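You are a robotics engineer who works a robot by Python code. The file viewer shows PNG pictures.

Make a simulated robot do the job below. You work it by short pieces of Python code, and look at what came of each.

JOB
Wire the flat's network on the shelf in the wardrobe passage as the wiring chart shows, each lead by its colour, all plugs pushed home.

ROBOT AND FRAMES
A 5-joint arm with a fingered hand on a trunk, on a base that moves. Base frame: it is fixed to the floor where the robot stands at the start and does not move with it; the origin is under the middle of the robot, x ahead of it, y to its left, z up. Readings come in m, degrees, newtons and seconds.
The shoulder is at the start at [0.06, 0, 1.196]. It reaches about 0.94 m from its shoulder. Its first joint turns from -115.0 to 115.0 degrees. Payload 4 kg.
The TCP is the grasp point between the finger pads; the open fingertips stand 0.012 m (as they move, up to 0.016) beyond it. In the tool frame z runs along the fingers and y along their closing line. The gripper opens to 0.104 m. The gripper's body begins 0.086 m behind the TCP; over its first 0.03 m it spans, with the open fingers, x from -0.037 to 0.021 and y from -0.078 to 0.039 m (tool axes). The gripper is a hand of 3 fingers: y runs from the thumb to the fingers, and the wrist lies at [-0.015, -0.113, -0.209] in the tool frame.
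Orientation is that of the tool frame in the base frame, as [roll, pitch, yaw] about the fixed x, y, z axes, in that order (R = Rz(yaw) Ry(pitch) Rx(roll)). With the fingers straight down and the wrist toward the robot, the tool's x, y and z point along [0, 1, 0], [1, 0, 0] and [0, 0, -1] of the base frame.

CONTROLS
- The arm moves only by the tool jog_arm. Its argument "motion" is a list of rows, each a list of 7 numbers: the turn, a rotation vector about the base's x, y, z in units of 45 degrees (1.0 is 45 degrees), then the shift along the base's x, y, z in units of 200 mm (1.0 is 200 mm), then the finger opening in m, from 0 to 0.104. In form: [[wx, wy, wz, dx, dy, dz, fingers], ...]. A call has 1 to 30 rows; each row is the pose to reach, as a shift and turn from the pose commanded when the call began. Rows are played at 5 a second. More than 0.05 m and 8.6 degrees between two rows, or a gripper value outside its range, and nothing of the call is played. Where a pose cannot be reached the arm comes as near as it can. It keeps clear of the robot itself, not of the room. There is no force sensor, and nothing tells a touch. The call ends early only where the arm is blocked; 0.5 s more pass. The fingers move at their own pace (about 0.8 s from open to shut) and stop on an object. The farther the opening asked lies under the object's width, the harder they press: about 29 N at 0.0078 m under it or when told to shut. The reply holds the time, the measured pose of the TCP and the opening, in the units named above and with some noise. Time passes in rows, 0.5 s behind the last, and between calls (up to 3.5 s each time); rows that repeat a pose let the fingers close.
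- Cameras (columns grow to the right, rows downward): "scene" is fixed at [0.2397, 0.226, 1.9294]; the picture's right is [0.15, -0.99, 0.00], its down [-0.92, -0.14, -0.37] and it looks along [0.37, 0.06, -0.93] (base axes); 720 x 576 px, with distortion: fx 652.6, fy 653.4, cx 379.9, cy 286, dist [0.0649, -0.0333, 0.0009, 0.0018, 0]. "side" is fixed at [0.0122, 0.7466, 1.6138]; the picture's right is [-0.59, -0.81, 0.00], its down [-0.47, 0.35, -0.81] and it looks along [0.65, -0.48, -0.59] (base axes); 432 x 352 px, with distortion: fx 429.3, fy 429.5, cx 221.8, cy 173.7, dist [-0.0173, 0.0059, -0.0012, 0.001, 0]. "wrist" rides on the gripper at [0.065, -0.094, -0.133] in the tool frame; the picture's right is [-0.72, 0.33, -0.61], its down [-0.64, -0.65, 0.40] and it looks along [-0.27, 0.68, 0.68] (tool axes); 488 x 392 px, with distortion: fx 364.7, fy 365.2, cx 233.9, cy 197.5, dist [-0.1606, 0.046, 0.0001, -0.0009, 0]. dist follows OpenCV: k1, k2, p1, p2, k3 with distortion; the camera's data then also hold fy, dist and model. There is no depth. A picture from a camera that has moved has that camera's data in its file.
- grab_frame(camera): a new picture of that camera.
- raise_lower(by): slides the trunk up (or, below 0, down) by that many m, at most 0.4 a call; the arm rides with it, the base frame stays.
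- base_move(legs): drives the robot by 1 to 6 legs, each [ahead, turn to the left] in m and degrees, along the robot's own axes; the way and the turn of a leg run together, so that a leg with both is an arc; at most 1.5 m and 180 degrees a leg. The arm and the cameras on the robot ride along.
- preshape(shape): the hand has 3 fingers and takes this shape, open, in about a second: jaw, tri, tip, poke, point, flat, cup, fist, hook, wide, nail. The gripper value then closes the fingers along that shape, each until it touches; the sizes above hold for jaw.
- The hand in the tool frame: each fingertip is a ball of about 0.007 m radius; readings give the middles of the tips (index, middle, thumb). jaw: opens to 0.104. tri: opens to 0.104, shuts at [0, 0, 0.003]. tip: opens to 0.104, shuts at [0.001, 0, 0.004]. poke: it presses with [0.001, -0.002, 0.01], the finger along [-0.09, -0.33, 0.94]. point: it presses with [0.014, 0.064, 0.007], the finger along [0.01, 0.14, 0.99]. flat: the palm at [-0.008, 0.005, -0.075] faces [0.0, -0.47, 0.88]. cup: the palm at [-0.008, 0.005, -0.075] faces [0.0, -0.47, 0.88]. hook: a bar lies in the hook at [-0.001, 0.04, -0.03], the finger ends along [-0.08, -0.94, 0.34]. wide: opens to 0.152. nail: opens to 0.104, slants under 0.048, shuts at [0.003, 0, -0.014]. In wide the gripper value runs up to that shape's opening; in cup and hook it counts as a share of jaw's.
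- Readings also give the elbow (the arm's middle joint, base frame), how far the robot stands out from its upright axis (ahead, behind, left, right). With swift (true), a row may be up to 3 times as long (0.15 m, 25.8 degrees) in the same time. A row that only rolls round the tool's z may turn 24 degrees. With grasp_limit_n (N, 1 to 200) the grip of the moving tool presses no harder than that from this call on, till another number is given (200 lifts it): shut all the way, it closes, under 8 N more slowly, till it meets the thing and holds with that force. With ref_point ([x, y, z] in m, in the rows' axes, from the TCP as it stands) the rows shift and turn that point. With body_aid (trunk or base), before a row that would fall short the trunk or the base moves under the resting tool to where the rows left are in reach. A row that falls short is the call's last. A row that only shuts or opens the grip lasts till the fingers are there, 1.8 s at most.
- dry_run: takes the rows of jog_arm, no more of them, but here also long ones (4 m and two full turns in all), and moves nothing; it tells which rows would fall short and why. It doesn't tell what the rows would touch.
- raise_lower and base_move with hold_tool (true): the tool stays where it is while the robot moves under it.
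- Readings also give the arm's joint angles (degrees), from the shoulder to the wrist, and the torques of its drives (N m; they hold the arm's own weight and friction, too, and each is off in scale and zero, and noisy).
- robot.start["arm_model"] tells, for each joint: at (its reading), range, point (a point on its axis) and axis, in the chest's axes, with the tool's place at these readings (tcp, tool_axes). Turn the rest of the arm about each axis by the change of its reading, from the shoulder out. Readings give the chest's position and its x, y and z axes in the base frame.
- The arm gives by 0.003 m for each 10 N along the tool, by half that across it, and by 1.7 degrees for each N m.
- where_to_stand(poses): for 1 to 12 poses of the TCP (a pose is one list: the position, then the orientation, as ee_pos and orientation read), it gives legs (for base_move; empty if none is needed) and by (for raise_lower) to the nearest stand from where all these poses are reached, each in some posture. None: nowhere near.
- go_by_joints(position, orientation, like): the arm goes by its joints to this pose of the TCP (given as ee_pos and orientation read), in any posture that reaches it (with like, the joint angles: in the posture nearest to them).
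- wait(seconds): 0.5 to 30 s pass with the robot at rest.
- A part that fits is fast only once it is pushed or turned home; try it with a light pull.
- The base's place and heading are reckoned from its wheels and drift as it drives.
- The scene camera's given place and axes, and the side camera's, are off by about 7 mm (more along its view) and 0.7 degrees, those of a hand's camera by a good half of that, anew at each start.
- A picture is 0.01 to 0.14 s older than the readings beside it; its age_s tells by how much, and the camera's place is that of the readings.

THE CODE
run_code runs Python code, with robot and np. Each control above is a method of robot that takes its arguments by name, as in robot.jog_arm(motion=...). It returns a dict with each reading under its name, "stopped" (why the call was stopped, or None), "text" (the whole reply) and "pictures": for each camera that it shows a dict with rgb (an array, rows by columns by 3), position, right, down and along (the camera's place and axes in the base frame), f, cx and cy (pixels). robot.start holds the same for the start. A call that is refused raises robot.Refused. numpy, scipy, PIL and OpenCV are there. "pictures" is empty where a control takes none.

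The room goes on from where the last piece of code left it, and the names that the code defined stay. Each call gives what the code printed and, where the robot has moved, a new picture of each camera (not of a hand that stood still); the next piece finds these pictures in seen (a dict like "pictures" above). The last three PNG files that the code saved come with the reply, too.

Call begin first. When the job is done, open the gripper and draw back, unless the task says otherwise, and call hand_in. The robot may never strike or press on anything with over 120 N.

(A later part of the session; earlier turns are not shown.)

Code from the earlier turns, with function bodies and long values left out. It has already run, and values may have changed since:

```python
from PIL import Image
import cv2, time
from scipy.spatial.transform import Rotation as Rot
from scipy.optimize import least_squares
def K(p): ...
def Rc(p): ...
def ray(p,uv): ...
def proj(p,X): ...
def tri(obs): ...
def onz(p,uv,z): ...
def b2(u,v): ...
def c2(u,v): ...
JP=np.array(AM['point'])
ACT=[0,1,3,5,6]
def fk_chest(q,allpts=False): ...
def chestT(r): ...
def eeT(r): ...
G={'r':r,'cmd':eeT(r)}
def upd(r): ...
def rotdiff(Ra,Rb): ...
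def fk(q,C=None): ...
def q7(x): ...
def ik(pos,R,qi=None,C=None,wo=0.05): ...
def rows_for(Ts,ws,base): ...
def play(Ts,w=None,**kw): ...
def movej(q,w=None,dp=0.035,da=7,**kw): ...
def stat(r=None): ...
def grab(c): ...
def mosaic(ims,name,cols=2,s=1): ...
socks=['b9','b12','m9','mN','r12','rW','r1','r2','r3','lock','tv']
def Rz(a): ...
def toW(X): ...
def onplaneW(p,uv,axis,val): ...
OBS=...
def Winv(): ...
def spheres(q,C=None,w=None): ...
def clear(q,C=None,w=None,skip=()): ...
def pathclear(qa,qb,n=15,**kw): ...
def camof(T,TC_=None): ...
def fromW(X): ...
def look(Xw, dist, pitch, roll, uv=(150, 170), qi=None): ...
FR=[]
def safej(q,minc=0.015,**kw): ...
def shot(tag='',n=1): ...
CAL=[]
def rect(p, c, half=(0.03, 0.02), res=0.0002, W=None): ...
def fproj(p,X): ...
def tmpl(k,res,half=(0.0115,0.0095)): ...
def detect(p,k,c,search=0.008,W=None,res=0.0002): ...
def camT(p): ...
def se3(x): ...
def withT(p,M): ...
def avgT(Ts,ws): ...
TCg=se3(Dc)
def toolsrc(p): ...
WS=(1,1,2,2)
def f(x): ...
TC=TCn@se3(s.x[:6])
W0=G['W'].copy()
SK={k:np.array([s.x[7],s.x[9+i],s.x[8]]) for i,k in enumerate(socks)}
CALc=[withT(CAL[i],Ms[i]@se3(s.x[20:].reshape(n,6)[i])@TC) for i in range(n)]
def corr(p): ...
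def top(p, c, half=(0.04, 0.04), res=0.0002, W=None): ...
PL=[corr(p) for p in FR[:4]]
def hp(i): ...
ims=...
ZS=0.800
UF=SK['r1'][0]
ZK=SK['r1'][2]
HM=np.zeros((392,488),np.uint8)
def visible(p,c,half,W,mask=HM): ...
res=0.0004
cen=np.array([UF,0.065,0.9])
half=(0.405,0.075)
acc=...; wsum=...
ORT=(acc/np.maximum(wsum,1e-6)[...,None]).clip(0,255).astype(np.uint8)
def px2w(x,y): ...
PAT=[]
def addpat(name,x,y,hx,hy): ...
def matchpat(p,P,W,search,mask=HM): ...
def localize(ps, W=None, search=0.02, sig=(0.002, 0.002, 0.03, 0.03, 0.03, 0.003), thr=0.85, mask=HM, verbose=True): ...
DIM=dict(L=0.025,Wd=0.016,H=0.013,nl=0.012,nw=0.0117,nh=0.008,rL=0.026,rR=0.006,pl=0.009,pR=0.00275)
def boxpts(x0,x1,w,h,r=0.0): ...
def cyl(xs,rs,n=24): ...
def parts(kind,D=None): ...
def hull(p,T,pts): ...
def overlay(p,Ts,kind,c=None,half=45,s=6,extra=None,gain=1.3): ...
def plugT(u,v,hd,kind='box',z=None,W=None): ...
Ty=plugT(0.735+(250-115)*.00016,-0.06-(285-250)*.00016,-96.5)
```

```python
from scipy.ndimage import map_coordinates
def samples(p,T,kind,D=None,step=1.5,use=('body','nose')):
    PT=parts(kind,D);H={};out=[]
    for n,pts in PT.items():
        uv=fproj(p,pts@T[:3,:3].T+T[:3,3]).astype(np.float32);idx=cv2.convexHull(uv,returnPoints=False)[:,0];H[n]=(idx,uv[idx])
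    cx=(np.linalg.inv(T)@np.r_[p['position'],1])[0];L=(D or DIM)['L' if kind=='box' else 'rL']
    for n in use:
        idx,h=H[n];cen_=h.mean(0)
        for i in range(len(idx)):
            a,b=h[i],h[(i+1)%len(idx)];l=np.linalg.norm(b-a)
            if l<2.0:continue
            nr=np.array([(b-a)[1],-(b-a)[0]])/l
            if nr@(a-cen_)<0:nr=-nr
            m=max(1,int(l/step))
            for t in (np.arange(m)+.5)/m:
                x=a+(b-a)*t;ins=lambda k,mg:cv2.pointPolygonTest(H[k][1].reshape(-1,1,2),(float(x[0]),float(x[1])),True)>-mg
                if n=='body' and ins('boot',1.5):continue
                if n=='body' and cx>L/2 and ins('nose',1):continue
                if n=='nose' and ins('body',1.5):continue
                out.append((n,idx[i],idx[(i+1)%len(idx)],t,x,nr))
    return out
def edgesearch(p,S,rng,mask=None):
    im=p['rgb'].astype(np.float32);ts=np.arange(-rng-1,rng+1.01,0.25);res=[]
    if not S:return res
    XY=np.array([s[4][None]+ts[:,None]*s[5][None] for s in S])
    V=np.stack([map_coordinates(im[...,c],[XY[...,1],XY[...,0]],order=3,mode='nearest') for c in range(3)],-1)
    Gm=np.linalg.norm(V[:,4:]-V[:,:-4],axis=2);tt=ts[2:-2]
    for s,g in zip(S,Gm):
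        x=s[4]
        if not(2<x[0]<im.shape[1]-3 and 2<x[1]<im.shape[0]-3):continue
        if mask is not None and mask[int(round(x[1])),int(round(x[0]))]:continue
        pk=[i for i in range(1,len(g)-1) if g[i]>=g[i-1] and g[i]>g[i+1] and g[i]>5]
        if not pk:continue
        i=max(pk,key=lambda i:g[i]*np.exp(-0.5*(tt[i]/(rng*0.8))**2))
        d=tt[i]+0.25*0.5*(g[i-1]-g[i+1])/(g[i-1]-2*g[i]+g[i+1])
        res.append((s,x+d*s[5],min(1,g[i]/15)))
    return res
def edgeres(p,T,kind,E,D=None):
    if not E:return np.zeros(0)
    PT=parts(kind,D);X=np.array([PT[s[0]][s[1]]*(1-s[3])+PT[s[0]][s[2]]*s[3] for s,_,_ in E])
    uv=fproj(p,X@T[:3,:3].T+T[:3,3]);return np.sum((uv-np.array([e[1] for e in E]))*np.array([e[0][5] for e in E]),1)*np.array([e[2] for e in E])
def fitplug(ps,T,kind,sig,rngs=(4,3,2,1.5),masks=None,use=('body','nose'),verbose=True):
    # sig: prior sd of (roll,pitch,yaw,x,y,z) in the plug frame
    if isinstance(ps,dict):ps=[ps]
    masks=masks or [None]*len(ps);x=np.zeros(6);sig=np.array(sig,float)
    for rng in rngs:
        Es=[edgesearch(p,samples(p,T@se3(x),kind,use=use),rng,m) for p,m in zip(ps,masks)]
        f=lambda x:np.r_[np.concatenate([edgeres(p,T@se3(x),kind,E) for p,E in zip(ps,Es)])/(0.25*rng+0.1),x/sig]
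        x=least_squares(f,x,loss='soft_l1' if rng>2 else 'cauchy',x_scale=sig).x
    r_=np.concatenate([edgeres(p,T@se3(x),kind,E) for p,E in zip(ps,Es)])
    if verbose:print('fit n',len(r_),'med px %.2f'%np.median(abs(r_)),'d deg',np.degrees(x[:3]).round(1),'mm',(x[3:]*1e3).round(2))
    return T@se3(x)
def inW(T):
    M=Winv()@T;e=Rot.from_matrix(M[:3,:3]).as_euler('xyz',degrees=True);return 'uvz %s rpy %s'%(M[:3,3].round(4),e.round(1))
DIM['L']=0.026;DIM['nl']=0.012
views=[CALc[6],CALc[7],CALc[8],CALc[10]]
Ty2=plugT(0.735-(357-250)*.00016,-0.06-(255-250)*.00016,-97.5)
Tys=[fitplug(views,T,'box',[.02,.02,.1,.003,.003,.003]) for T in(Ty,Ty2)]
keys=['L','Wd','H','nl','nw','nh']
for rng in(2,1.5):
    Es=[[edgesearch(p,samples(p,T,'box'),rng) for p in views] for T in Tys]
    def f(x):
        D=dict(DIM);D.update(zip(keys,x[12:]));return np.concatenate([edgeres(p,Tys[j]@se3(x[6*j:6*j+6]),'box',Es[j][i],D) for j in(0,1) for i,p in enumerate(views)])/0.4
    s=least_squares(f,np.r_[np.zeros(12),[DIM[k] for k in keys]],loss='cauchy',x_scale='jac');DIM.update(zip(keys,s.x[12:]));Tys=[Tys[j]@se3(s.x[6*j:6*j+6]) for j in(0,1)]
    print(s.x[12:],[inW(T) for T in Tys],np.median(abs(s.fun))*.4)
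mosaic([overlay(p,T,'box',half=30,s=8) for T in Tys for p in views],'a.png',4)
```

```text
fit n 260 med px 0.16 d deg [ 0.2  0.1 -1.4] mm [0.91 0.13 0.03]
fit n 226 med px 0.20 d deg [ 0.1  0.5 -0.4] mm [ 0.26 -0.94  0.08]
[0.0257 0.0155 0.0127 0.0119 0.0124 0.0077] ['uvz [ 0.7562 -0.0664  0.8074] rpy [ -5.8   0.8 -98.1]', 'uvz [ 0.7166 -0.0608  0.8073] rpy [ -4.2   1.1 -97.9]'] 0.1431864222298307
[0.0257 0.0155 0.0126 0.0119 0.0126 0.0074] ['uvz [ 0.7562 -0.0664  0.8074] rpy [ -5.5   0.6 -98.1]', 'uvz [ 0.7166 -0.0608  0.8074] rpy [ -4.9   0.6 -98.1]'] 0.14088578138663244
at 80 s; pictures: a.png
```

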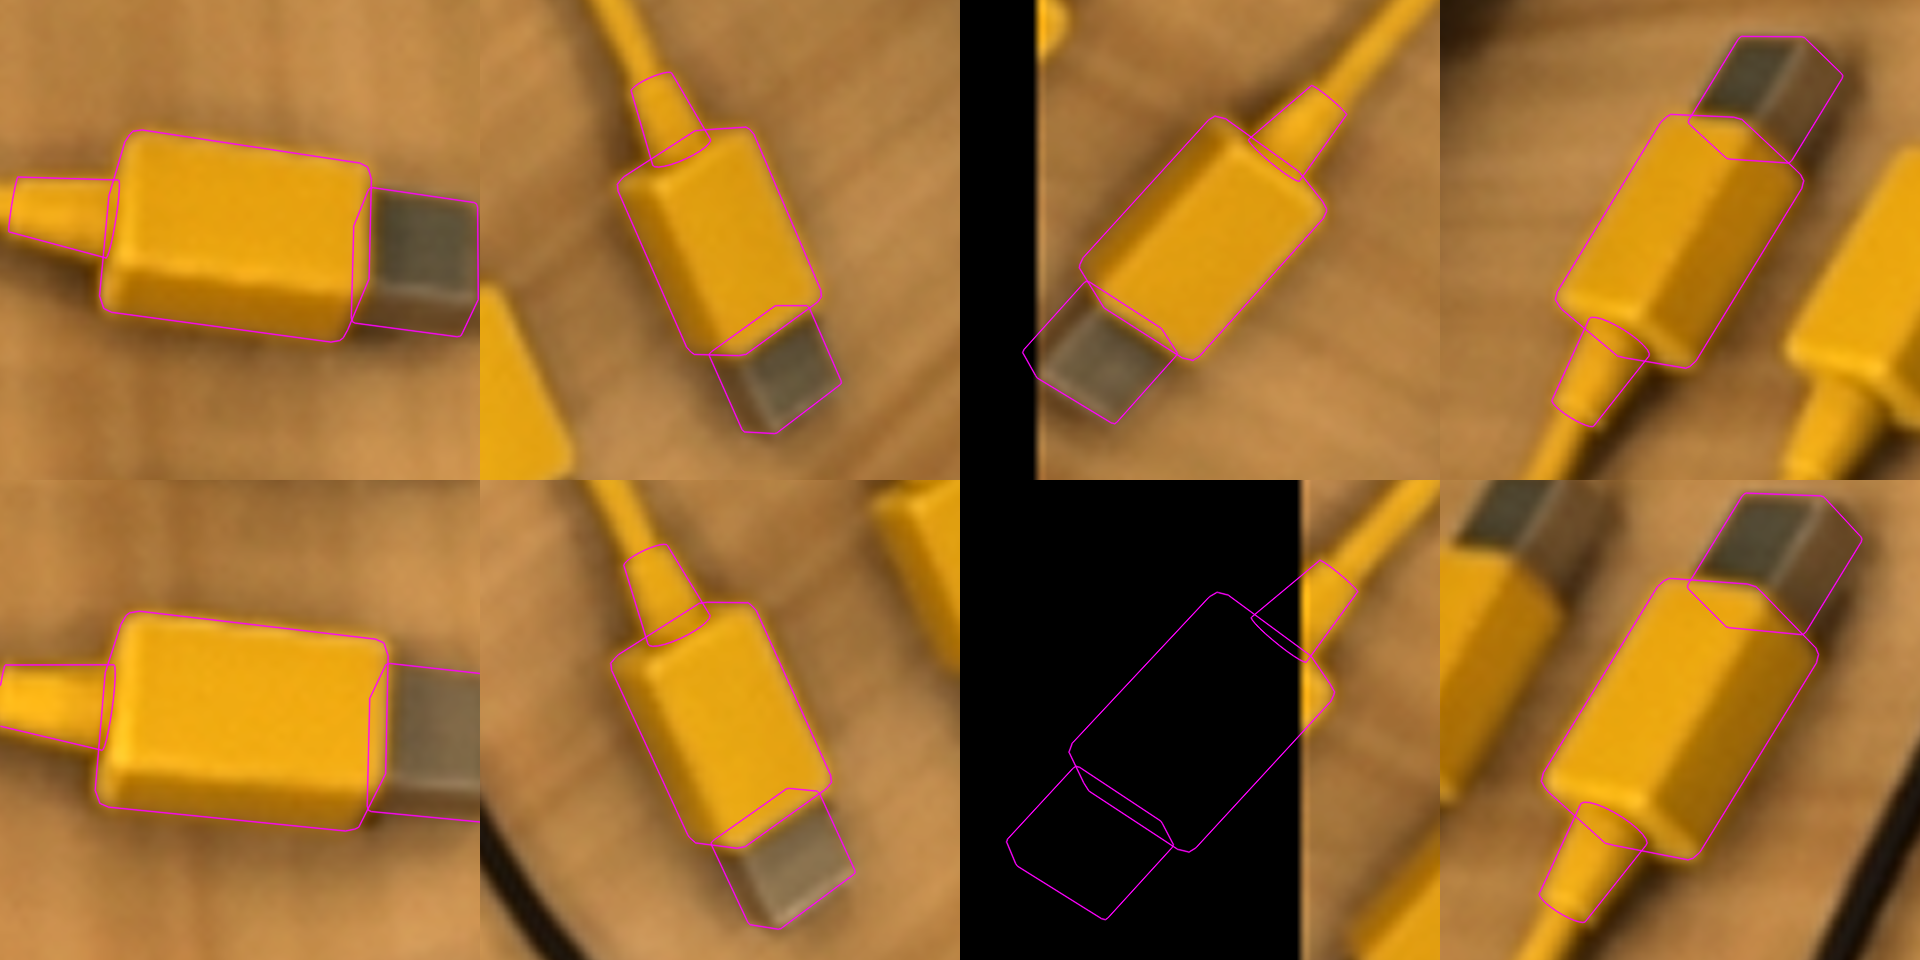

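```python
DIM.update(L=0.026,Wd=0.016,H=0.013,nl=0.012,nw=0.0117,nh=0.008)
def grip(w,**kw):
    return play([G['cmd']],w,**kw)
ims=[];GP={}
for w in(0.05,0.034,0.026,0.016,0.012,0.0):
    r=grip(w);p=shot('tips');GP[w]=p;print(w,p['r']['width'],p['r']['fingertips'])
    im=cv2.resize(p['rgb'],None,fx=3,fy=3,interpolation=cv2.INTER_CUBIC);pc=camof(np.eye(4))
    for ft in np.array(p['r']['fingertips'])[[0,2]]:
        uv=fproj(pc,ft)[0];d=np.linalg.norm(ft-TC[:3,3]);cv2.circle(im,tuple(((uv+.5)*3-.5).round().astype(int)),int(3*365*.007/d),(0,255,0),1)
    ims.append(im[500:1100,450:1100])
mosaic(ims,'a.png',3)
```

```text
0.05 0.0494 [[-0.0004, 0.0314, 0.0031], [-0.0097, -0.0037, -0.0472], [0.0003, -0.0331, 0.0034]]
0.034 0.0316 [[0.0012, 0.0241, 0.0041], [-0.0097, -0.0037, -0.0472], [0.0003, -0.0252, 0.0028]]
0.026 0.0237 [[-0.0002, 0.0196, 0.0037], [-0.0097, -0.0037, -0.0472], [0.0006, -0.0211, 0.0029]]
0.016 0.0149 [[0.0, 0.0147, 0.0041], [-0.0095, -0.0035, -0.0465], [-0.0006, -0.0151, 0.0032]]
0.012 0.0128 [[0.0017, 0.0125, 0.0037], [-0.0091, -0.0038, -0.0483], [-0.0001, -0.0126, 0.0022]]
0.0 0.0001 [[0.0021, 0.0016, 0.0024], [-0.0086, -0.0042, -0.0539], [-0.0049, -0.0031, 0.002]]
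at 90 s; pictures: scene, wrist, side, a.png
```

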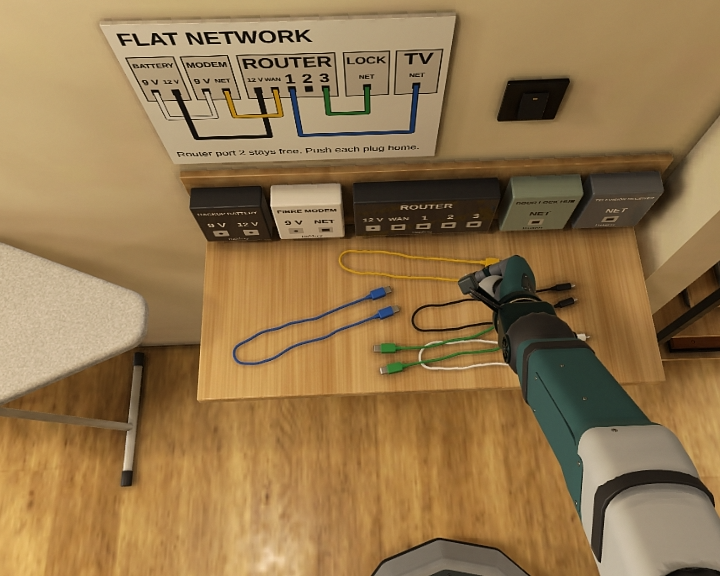

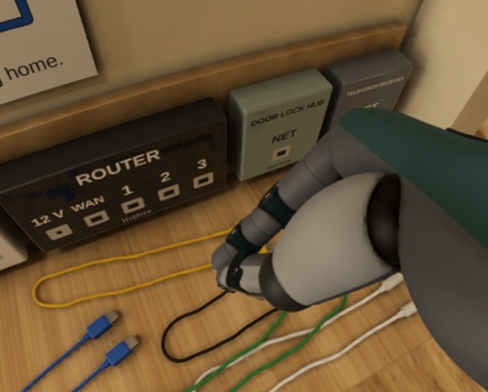

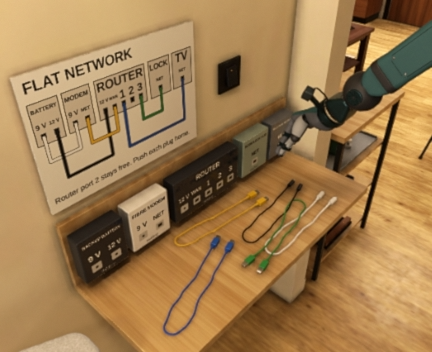

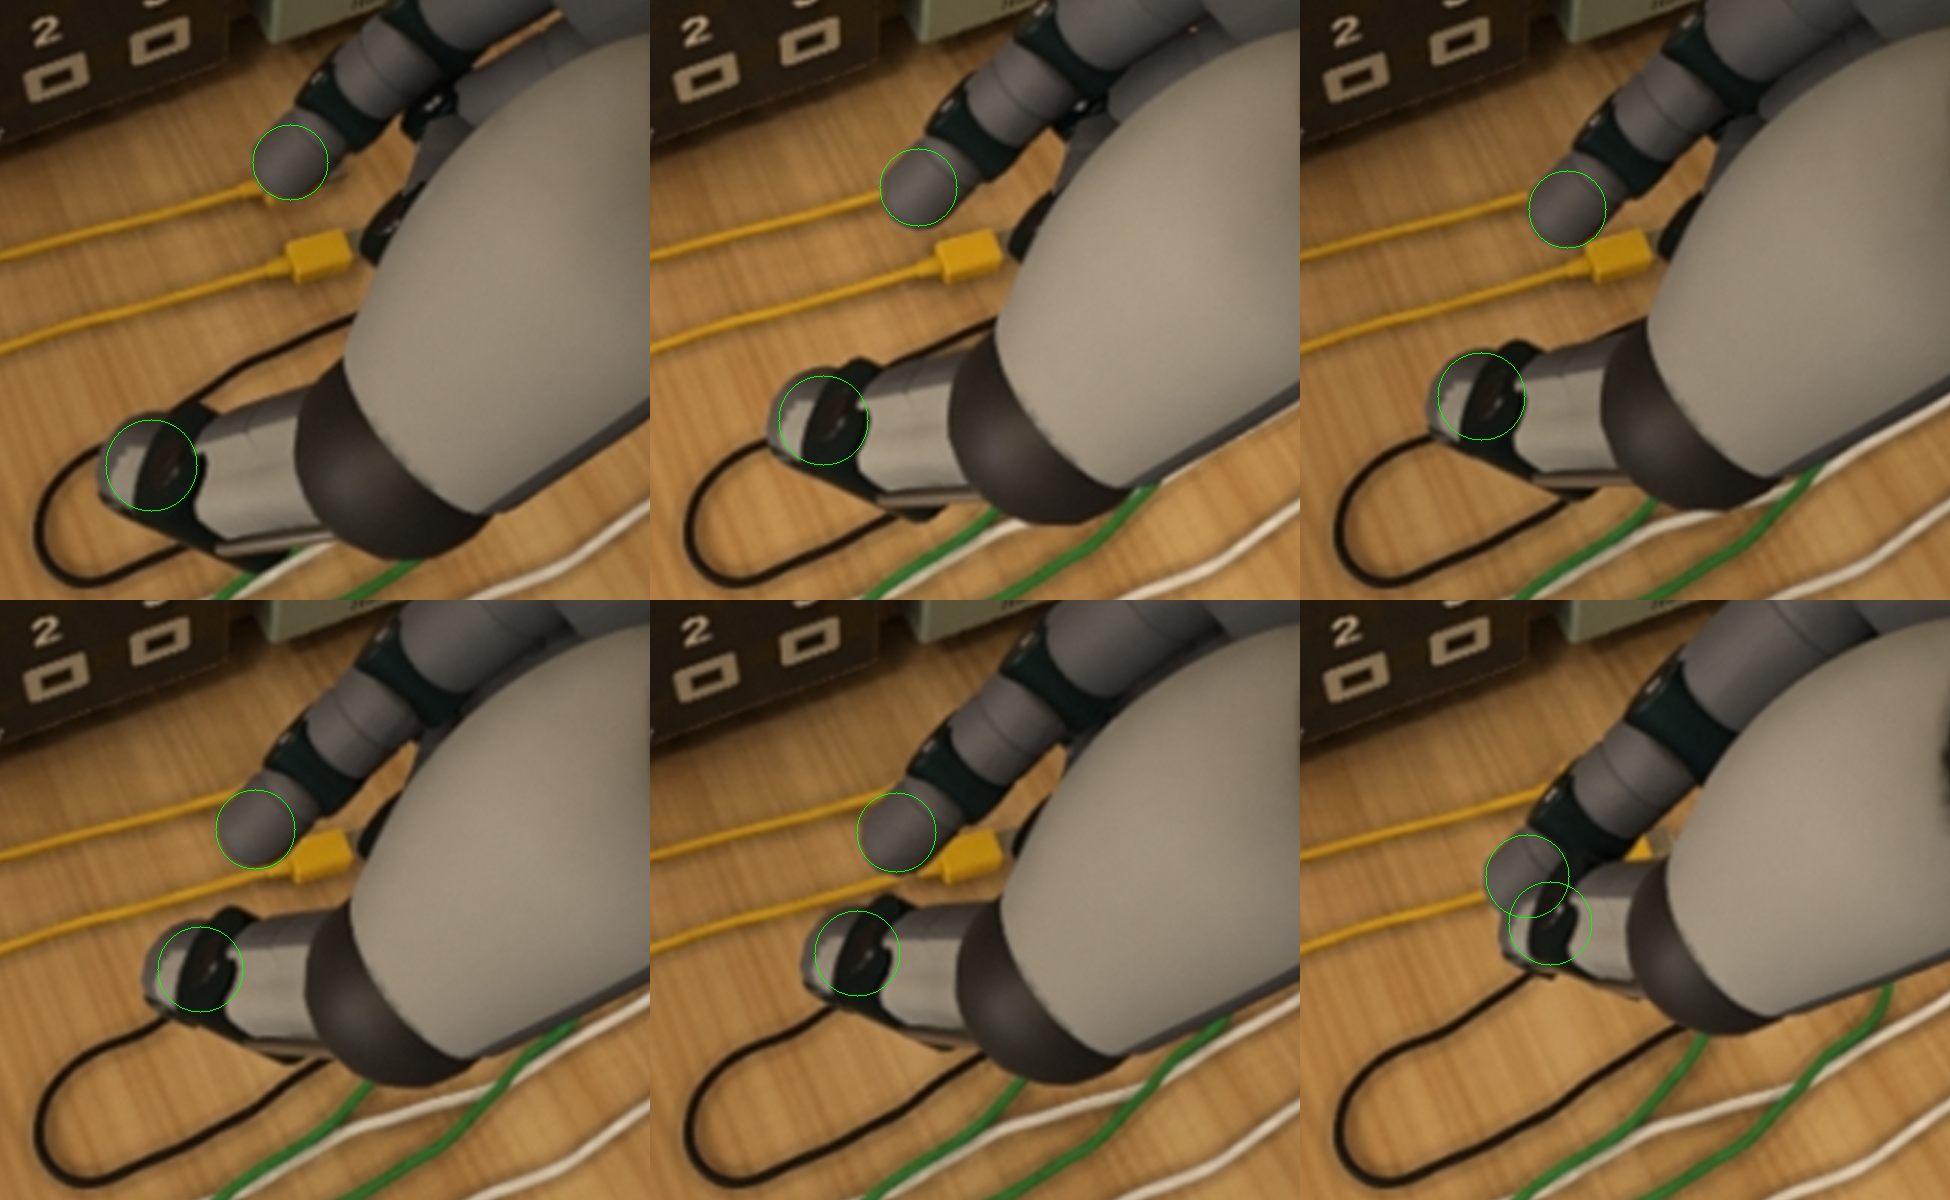

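```python
from scipy.optimize import brentq
from scipy.spatial.transform import Slerp
BALL=np.array([0.0003,-0.0004,0.0035]);AAX=np.array([0,0.6018,0.7986]);WR=np.array([-0.0151,-0.1134,-0.2092])
def Rgrasp(psi,phi):   # wall-frame heading psi of tool x, lean phi
    h=Rz(psi)[:,0];ez=np.array([0,0,1.]);f=np.radians(phi)
    z=np.sin(f)*h-np.cos(f)*ez;x=np.cos(f)*h+np.sin(f)*ez
    return G['W'][:3,:3]@np.array([x,np.cross(z,x),z]).T
def shoulder(C=None):
    C=chestT(G['r']) if C is None else C;return (C@np.r_[JP[1],1])[:3]
def mkT(R,P,ref=np.zeros(3)):
    T=np.eye(4);T[:3,:3]=R;T[:3,3]=np.asarray(P)-R@ref;return T
def misaz(T,C=None):
    w=(T@np.r_[WR,1])[:3]-shoulder(C);a=T[:3,:3]@AAX;w[2]=0;w/=np.linalg.norm(w)
    return np.degrees(np.arcsin(w[0]*a[1]-w[1]*a[0]))
def solvephi(P,psi,C=None): return brentq(lambda f:misaz(mkT(Rgrasp(psi,f),P,BALL),C),-75,80)
def ikr(T,ref=BALL,qi=None,C=None):
    C=chestT(G['r']) if C is None else C
    qi=np.array(G['r']['joint angles']) if qi is None else np.array(qi);P=(T@np.r_[ref,1])[:3]
    def f(x):
        M=C@fk_chest(q7(x));return np.r_[((M@np.r_[ref,1])[:3]-P)*20,0.1*rotdiff(M[:3,:3],T[:3,:3])]
    lo=np.array([-105.5,-17,5,-108,-165]);hi=np.array([105.5,150,143,108,165])
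    s=least_squares(f,np.clip(qi[ACT],lo+.01,hi-.01),bounds=(lo,hi),xtol=1e-9,ftol=1e-9,gtol=1e-12,x_scale=50)
    q=q7(s.x);M=C@fk_chest(q)
    return q,M,np.linalg.norm(s.fun[:3])/20,np.degrees(np.linalg.norm(s.fun[3:])*10)
def line(Ta,Tb,step=0.02,da=5,ref=BALL,qi=None):
    Pa=(Ta@np.r_[ref,1])[:3];Pb=(Tb@np.r_[ref,1])[:3];rv=rotdiff(Tb[:3,:3],Ta[:3,:3])
    n=max(1,int(np.ceil(max(np.linalg.norm(Pb-Pa)/step,np.degrees(np.linalg.norm(rv))/da)-1e-6)));out=[];q=qi
    for i in range(1,n+1):
        T=mkT(Rot.from_rotvec(rv*i/n).as_matrix()@Ta[:3,:3],Pa+(Pb-Pa)*i/n,ref);q,M,ep,eo=ikr(T,ref,q)
        if ep>0.001:raise Exception('unreachable %.4f %s'%(ep,q))
        out.append((q,M))
    return out
def movel(Tb,step=0.02,da=5,ref=BALL,w=None,minc=0.005,skip=('tip',),**kw):
    L=line(G['cmd'],Tb,step,da,ref);c=min((clear(q,skip=skip) for q,_ in L),key=lambda x:x[0])
    if c[0]<minc:raise Exception('not clear %s'%(c,))
    return play([M for _,M in L],w,**kw)
def shiftW(T,d):
    T=T.copy();T[:3,3]+=G['W'][:3,:3]@np.array(d,float);return T
def wpos(T,ref=np.zeros(3)): return (Winv()@T@np.r_[ref,1])[:3]
def heading(T):
    h=(Winv()@T)[:3,0];return np.degrees(np.arctan2(h[1],h[0]))
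def graspT(Tp,flip,back=0.001,zb=0.0088):
    c=wpos(Tp,np.array([-back,0,0]));c[2]=ZS+zb;psi=heading(Tp)+(180 if flip else 0);P=fromW(c);phi=solvephi(P,psi)
    return mkT(Rgrasp(psi,phi),P,BALL),phi
def toolT(p): return avgT(toolsrc(p),WS)
grip(0.028)
PLG={'y1':plugT(0.7562,-0.0664,-98.1),'y2':plugT(0.7166,-0.0608,-98.1)}
Tg,phi=graspT(PLG['y1'],True);print(phi)
q,M,ep,eo=ikr(Tg);print(q,ep,eo,clear(q,skip=('tip',)))
qh,M,ep,eo=ikr(shiftW(Tg,(-0.01,0,0.04)));print(qh,clear(qh),pathclear(G['r']['joint angles'],qh))
safej(qh,0.01);p=corr(shot());stat()
mosaic([overlay(p,[PLG['y1'],PLG['y2']],'box',half=80,s=5)],'a.png')
```

```text
1.8688935912336697
[-5.9517 70.9174  0.     69.9691  0.      2.0677  3.0979] 3.1278471287116895e-10 0.0008678801905463216 (0.0124, 'finger-boxes')
[-5.8739 64.1483  0.     76.4452  0.      2.3607  3.0344] (0.0224, 'finger-boxes') (0.0224, 'finger-boxes')
t 93.6 pos [0.7439, 0.0857, 0.853] ori [179.9, -1.7, 93.3] w 0.0303 q [-5.7, 64.0, 0.0, 76.6, 0.0, 2.4, 2.9] err mm [-0.8  0.4  0.7] deg [-0.13 -0.11 -0.15] chest [0.0001, -0.0021, 1.1968]
at 94 s; pictures: scene, wrist, side, a.png
```

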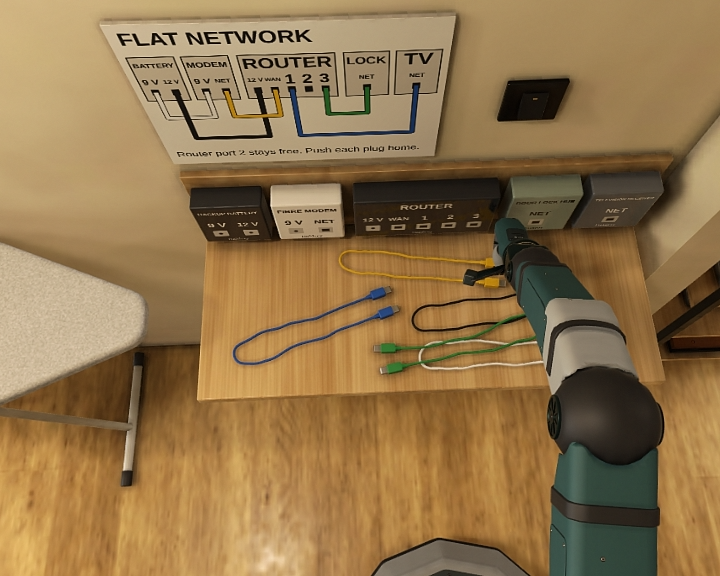

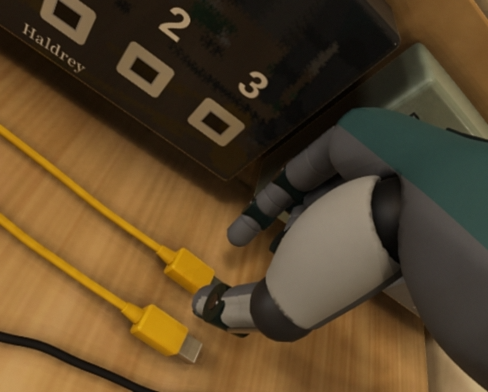

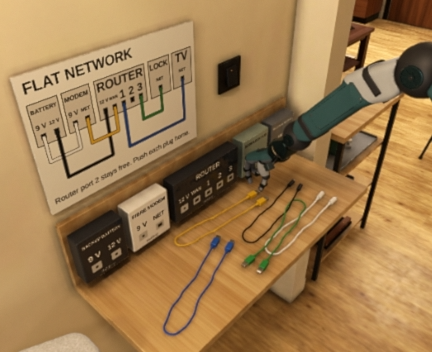

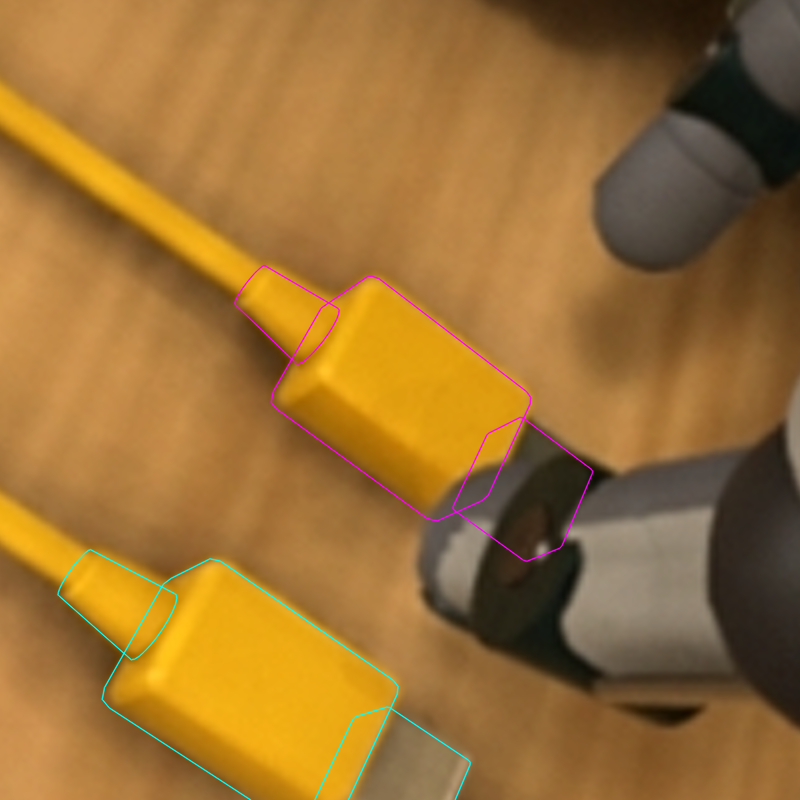

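```python
grip(0.024)
movel(shiftW(Tg,(0,0,0.02)));movel(Tg,step=0.007);p0=corr(shot());stat()
grip(0.0,grasp_limit_n=15);p1=corr(shot());stat();print(G['r']['fingertips'])
Tin=np.linalg.inv(toolT(p1))@PLG['y1']
movel(shiftW(Tg,(-0.01,0,0.04)),step=0.01);p2=corr(shot());stat();print(G['r']['fingertips'])
mosaic([overlay(p0,PLG['y1'],'box',half=60,s=5),overlay(p1,PLG['y1'],'box',half=60,s=5),overlay(p2,toolT(p2)@Tin,'box',half=60,s=5)],'a.png',3)
```

```text
t 96.7 pos [0.7554, 0.0886, 0.8129] ori [180.0, -1.8, 93.4] w 0.0252 q [-5.8, 70.8, 0.0, 69.9, 0.0, 2.2, 3.0] err mm [0.9 1.3 0.6] deg [-0.07 -0.   -0.08] chest [0.0002, -0.0021, 1.1968]
t 98.3 pos [0.7554, 0.0886, 0.8128] ori [180.0, -1.8, 93.4] w 0.0136 q [-5.8, 70.8, 0.0, 69.9, 0.0, 2.2, 3.0] err mm [0.9 1.3 0.5] deg [-0.07 -0.   -0.08] chest [0.0002, -0.0021, 1.1968]
[[0.0013, 0.0118, 0.0032], [-0.008, -0.0033, -0.0536], [-0.0003, -0.0128, 0.0017]]
t 100.5 pos [0.7458, 0.0863, 0.8507] ori [-180.0, -1.8, 93.4] w 0.0132 q [-5.7, 64.2, 0.0, 76.1, 0.0, 2.6, 2.9] err mm [ 1.1  1.  -1.6] deg [-0.03 -0.   -0.05] chest [0.0002, -0.0021, 1.1969]
[[0.0013, 0.0118, 0.0032], [-0.0083, -0.0021, -0.058], [0.0001, -0.0131, 0.0021]]
at 101 s; pictures: scene, wrist, side, a.png
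```

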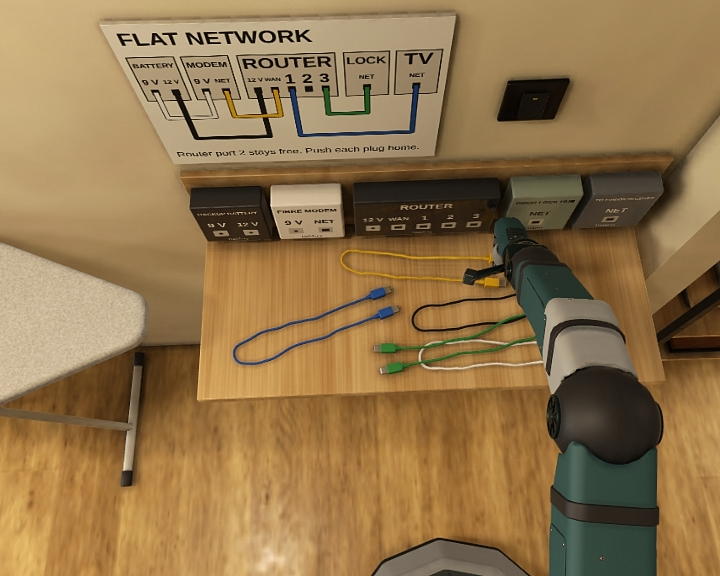

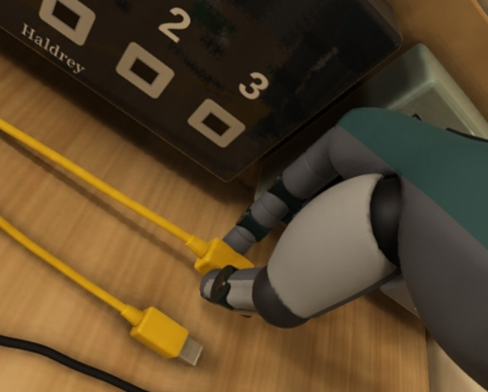

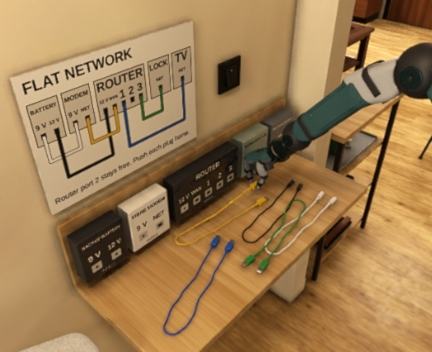

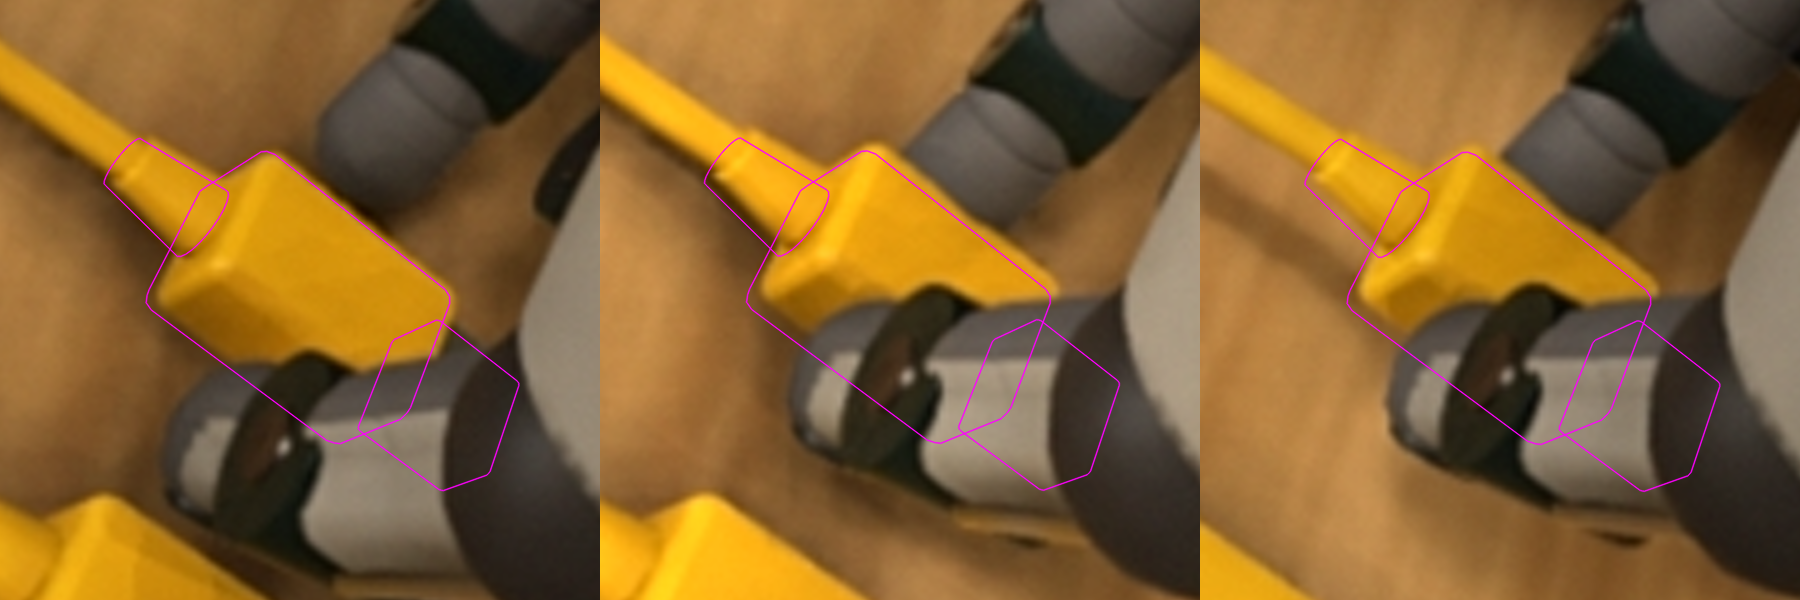

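```python
movel(shiftW(G['cmd'],(-0.05,0.03,0.04)))
def basepose(r=None):
    r=r or G['r'];x,y,h=r['robot x, y, heading'];P=(Winv()@np.r_[x,y,0,1]);return P[0],P[1],h-np.degrees(np.arctan2(G['W'][1,0],G['W'][0,0]))
print(basepose());Tb=G['cmd'].copy()
r=upd(robot.base_move(legs=[[0,25],[0.18,0]],hold_tool=True));print(r['text']);stat();print(basepose())
G['cmd']=eeT(r)
```

```text
(np.float64(0.0020218922831561964), np.float64(0.00040243210025223575), np.float64(-11.376765417627464))
t: 104.3
ee_pos: [0.6901, 0.1054, 0.8921]
orientation: [-179.9, -2.5, 93.9]
width: 0.0132
shape: tip
fingertips: [[0.0013, 0.0118, 0.0032], [-0.0083, -0.0021, -0.058], [0.0001, -0.0131, 0.0021]]
joint angles: [1.8, 52.7, 0.0, 92.8, 0.0, -2.5, 4.2]
joint torques: [-0.33, -20.64, 0.1, -5.4, -0.01, -0.65, 0.03]
elbow: [0.3506, 0.0452, 1.3732]
trunk travel left (down, up): [-0.709, 0.281]
robot x, y, heading: [0.0002, -0.0013, 9.0]
stands out: [0.741, 0.286, 0.326, 0.326]
chest position: [0.0002, -0.0021, 1.1968]
chest axes: [[0.9878, 0.156, -0.0001], [-0.156, 0.9878, -0.0001], [0.0001, 0.0001, 1.0]]
cut short: leg 1
t 104.3 pos [0.6901, 0.1054, 0.8921] ori [-179.9, -2.5, 93.9] w 0.0132 q [1.8, 52.7, 0.0, 92.8, 0.0, -2.5, 4.2] err mm [ 0.4  0.8 -0.2] deg [-0.38 -0.   -0.29] chest [0.0002, -0.0021, 1.1968]
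(np.float64(-6.495352546346102e-05), np.float64(-0.001313689856674652), np.float64(-2.5767654176274633))
at 104 s; pictures: scene, wrist, side
```

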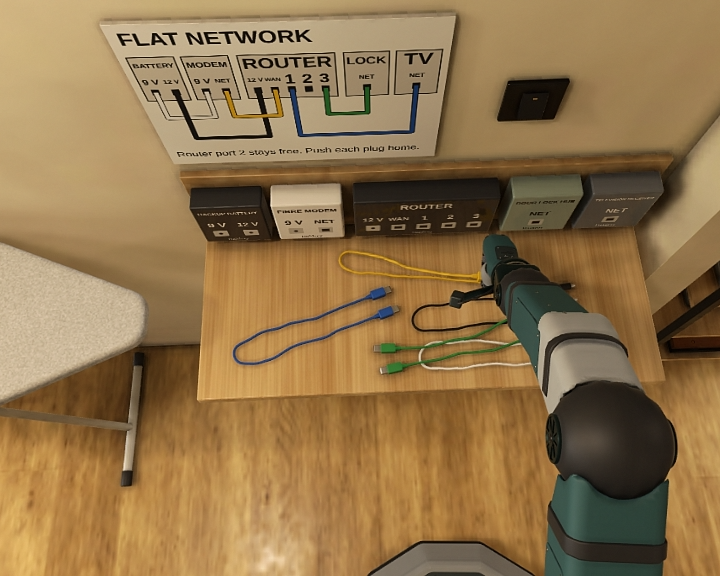

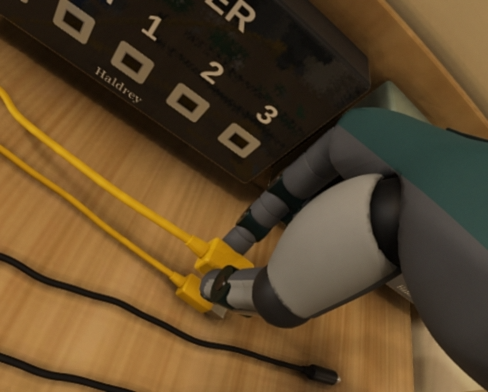

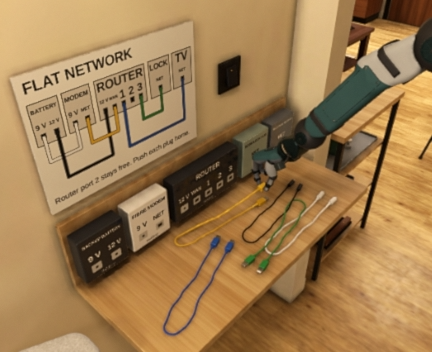

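```python
def drive(legs):
    Tc=np.linalg.inv(chestT(G['r']))@G['cmd']
    r=upd(robot.base_move(legs=legs));G['cmd']=chestT(r)@Tc
    if r['stopped'] or 'short' in r['text']:print('DRIVE',r['stopped'],r['text'])
    print('base',np.round(basepose(),4),r['stands out']);return r
for i in range(2):
    movel(shiftW(G['cmd'],(-0.09,0,0.0)));drive([[0.09,0]]);stat()
HMc=np.zeros((392,488),np.uint8)
cv2.fillPoly(HMc,[np.array([(180,235),(215,225),(250,190),(285,140),(330,118),(350,103),(410,108),(488,128),(488,392),(455,392),(400,282),(305,335),(215,325),(190,295)])],1)
p=corr(shot());Wn=localize(p,mask=HMc)
```

```text
base [ 0.0871 -0.0011 -2.5768] [0.652, 0.286, 0.326, 0.326]
t 107.9 pos [0.6917, 0.1026, 0.8921] ori [-179.9, -2.3, 93.7] w 0.0131 q [2.4, 44.2, 0.0, 113.0, 0.0, -14.0, 3.7] err mm [-0.3 -1.   0.3] deg [ 0.1   0.06 -0.02] chest [0.0903, 0.0137, 1.1961]
base [ 0.1805 -0.0098 -2.5768] [0.563, 0.286, 0.326, 0.326]
t 111.5 pos [0.6912, 0.0987, 0.8913] ori [-179.6, -1.7, 93.4] w 0.013 q [3.4, 37.8, 0.0, 130.6, 0.0, -25.1, 2.9] err mm [ 0.8 -1.6  0.1] deg [-0.06  0.31 -0.05] chest [0.1777, 0.0283, 1.1959]
loc n 6 rms px 0.02 rot [ 0.01 -0.01 -0.08] shift mm [-0.4  1.2 -0.4]
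at 112 s; pictures: scene, wrist, side
```

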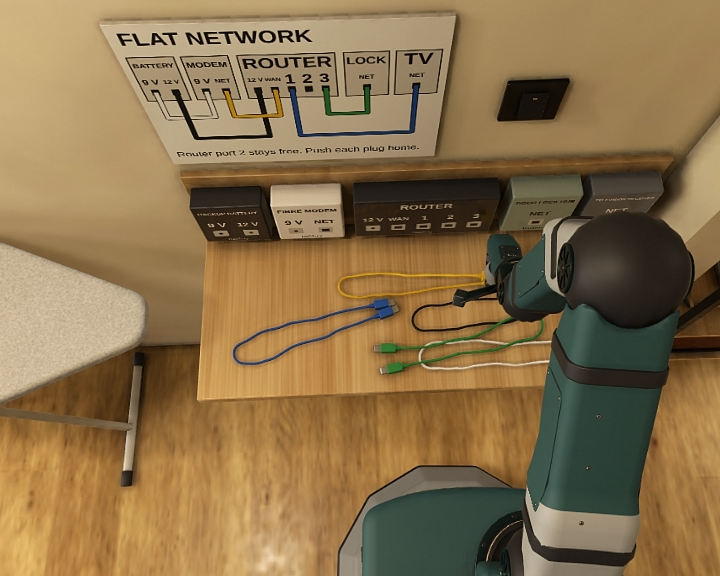

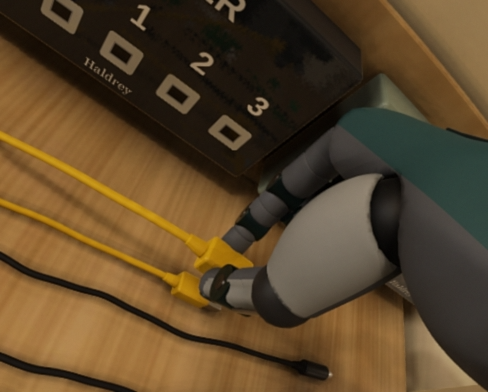

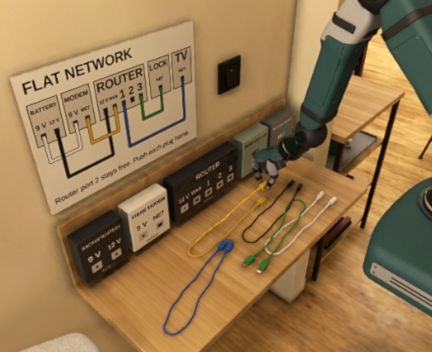

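```python
G['W']=Wn
def placeq(Tin,posW,hd,qi=None,pitch=0):
    P=fromW(posW);h=G['W'][:3,:3]@Rz(hd)@np.array([np.cos(np.radians(pitch)),0,np.sin(np.radians(pitch))]);qi=np.array(G['r']['joint angles']) if qi is None else np.array(qi)
    def f(x):
        M=fk(q7(x))@Tin;return np.r_[(M[:3,3]-P)*10,M[:3,0]-h,0.002*(M[2,2]-1)]
    lo=np.array([-105.5,-17,5,-108,-165]);hi=np.array([105.5,150,143,108,165])
    s=least_squares(f,np.clip(qi[ACT],lo+.01,hi-.01),bounds=(lo,hi),x_scale=50);q=q7(s.x)
    return q,fk(q),np.linalg.norm(s.fun[:6])
def scene_crop(name='s.png',box=(180,170,690,420),s=3):
    p=grab('scene');Image.fromarray(p['rgb']).crop(box).resize(((box[2]-box[0])*s,(box[3]-box[1])*s),Image.LANCZOS).save(name);return p
movel(shiftW(G['cmd'],(0.04,0.0,0.0)))
movel(shiftW(G['cmd'],(0.0,0.1,0.14)))
for pos,hd in[((0.74,0.2,1.0),-45),((0.74,0.36,0.95),0),((0.74,0.36,0.812),0)]:
    q,T,e=placeq(Tin,pos,hd);print(q.round(1),e,clear(q),inW(T@Tin))
```

```text
[-25.4  48.8   0.   73.    0.   62.1 -20.9] 1.5595375499208006e-06 (0.0116, 'fore-wall') uvz [0.74 0.2  1.  ] rpy [-40.7  -0.  -45. ]
[-41.   66.7   0.   46.8   0.   68.3 -50.3] 4.243822497801577e-07 (0.0436, 'fore-wall') uvz [0.74 0.36 0.95] rpy [-38.2  -0.    0. ]
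[-41.   83.6   0.   36.7   0.   61.6 -50.3] 4.2307411817467365e-07 (0.002, 'wrist-boxes') uvz [0.74  0.36  0.812] rpy [-38.2  -0.    0. ]
at 116 s; pictures: scene, wrist, side
```

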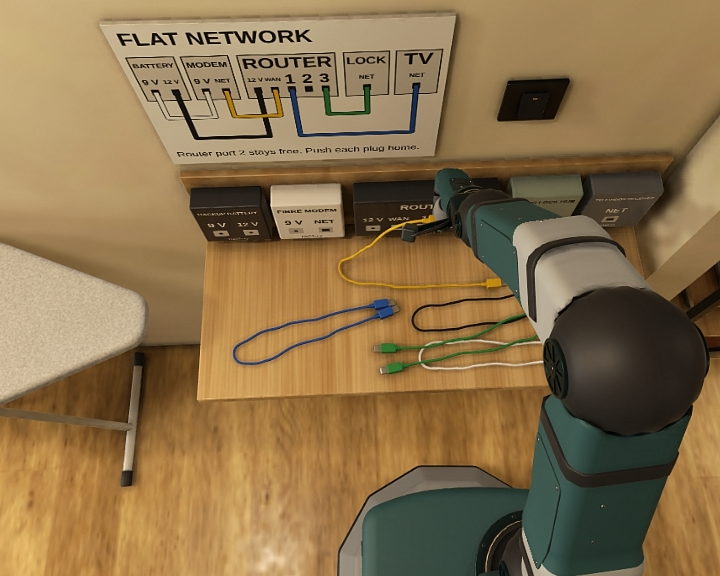

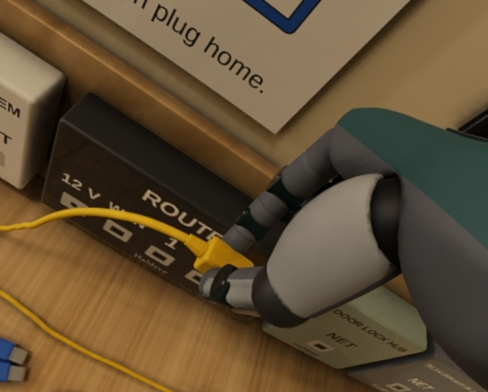

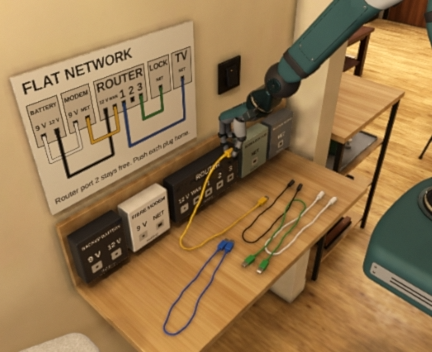

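```python
def goplug(pos,hd,step=0.02,da=5,minc=0.005,pitch=0):
    q,T,e=placeq(Tin,pos,hd,pitch=pitch)
    if e>2e-3:raise Exception('no pose %s %s'%(e,q))
    r=movel(T,step,da,minc=minc);print('plug at',inW(G['cmd']@Tin),clear(q));return r
goplug((0.745,0.03,0.95),-88)
goplug((0.75,0.06,0.86),-85)
goplug((0.75,0.13,0.85),-82,step=0.012)
scene_crop();
```

```text
Traceback (most recent call last):
  File "code26", line 6, in <module>
    goplug((0.745,0.03,0.95),-88)
    ~~~~~~^^^^^^^^^^^^^^^^^^^^^^^
  File "code26", line 4, in goplug
    if e>2e-3:raise Exception('no pose %s %s'%(e,q))
              ^^^^^^^^^^^^^^^^^^^^^^^^^^^^^^^^^^^^^^
Exception: no pose 0.008810482889658803 [  -5.4312   61.4367    0.      132.9436    0.     -108.        1.0513]
at 116 s; pictures: none, as the robot has not moved
```

```python
def gonear(pos,hd,step=0.02,da=5,minc=0.005):
    Tp=plugT(pos[0],pos[1],hd,z=pos[2]);q,T,ep,eo=ikr(Tp@np.linalg.inv(Tin),ref=Tin[:3,3])
    r=movel(T,step,da,minc=minc);print('plug at',inW(G['cmd']@Tin),clear(q));return r
gonear((0.745,0.03,0.95),-88)
gonear((0.75,0.06,0.86),-88)
gonear((0.75,0.13,0.85),-88,step=0.012)
scene_crop();
```

```text
plug at uvz [0.745 0.03  0.95 ] rpy [  0.   -0.8 -88.5] (0.0397, 'finger-boxes')
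plug at uvz [0.75 0.06 0.86] rpy [ -0.1   0.8 -87.5] (0.0255, 'finger-boxes')
plug at uvz [0.75 0.13 0.85] rpy [ -0.7   4.3 -85. ] (0.0246, 'finger-boxes')
at 122 s; pictures: scene, wrist, side, s.png
```

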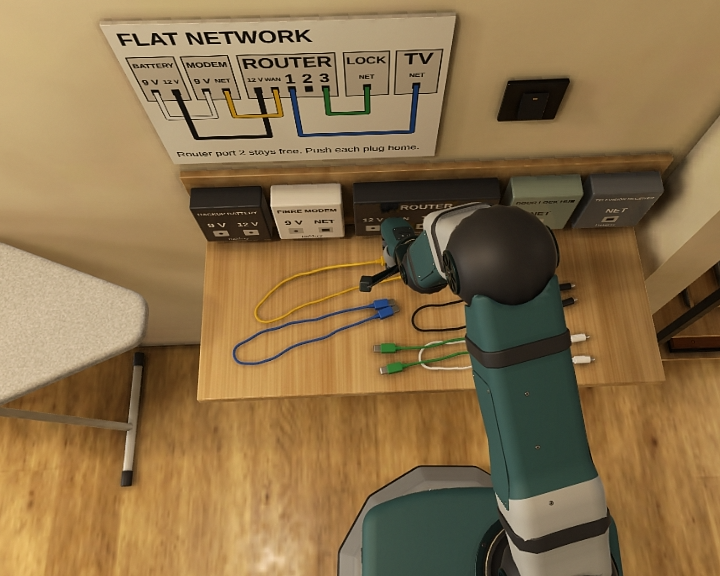

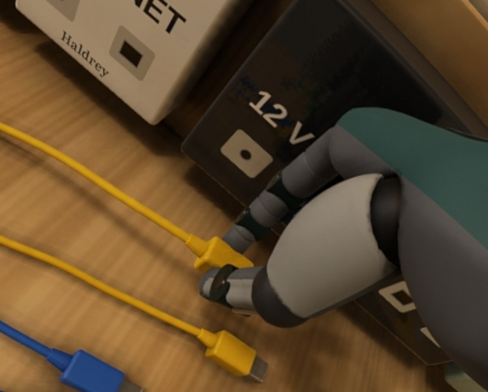

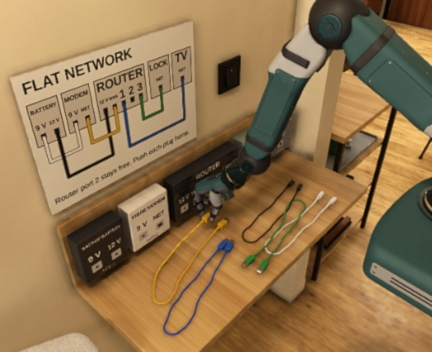

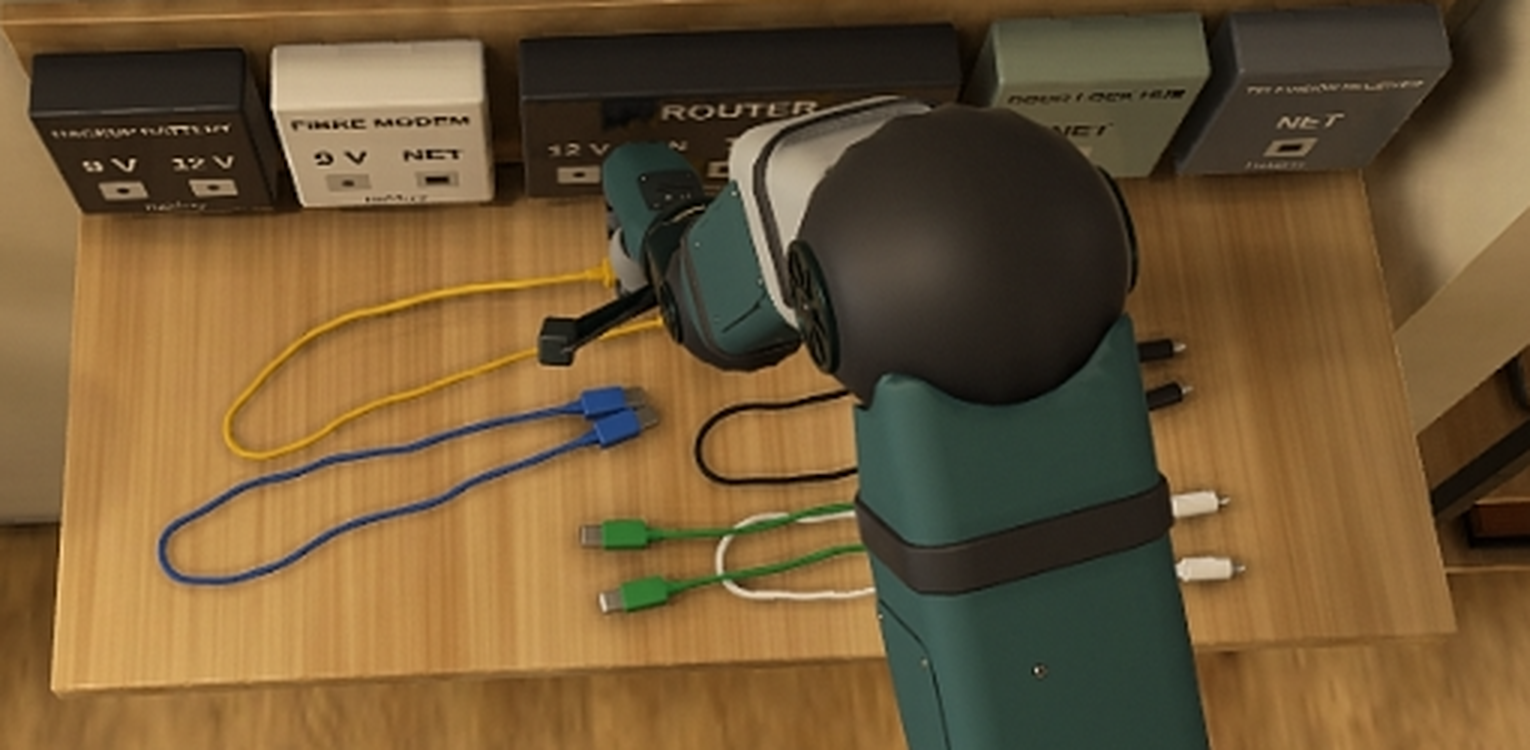

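```python
gonear((0.757,0.195,0.835),-85,step=0.012)
q,T,ep,eo=ikr(plugT(0.757,0.195,-76,z=0.8085)@np.linalg.inv(Tin),ref=Tin[:3,3]);print(inW(T@Tin),wpos(T,BALL))
movel(T,step=0.008)
grip(0.024);p=corr(shot());stat()
movel(shiftW(G['cmd'],(-0.005,0,0.05)),step=0.012);p2=corr(shot())
mosaic([p['rgb'],p2['rgb']],'a.png',2,1.5)
```

```text
plug at uvz [0.757 0.195 0.835] rpy [ -1.3   5.8 -81. ] (0.0162, 'palm-boxes')
uvz [0.757  0.195  0.8085] rpy [ -0.2   1.7 -74.8] [0.7564 0.1956 0.8117]
t 126.7 pos [0.7026, 0.3445, 0.8152] ori [-179.7, -3.7, 116.4] w 0.0241 q [-22.3, 56.5, 0.0, 106.4, 0.0, -19.7, 6.2] err mm [0.5 0.3 0.3] deg [ 0.04  0.27 -0.23] chest [0.1772, 0.0294, 1.1967]
at 129 s; pictures: scene, wrist, side, a.png
```

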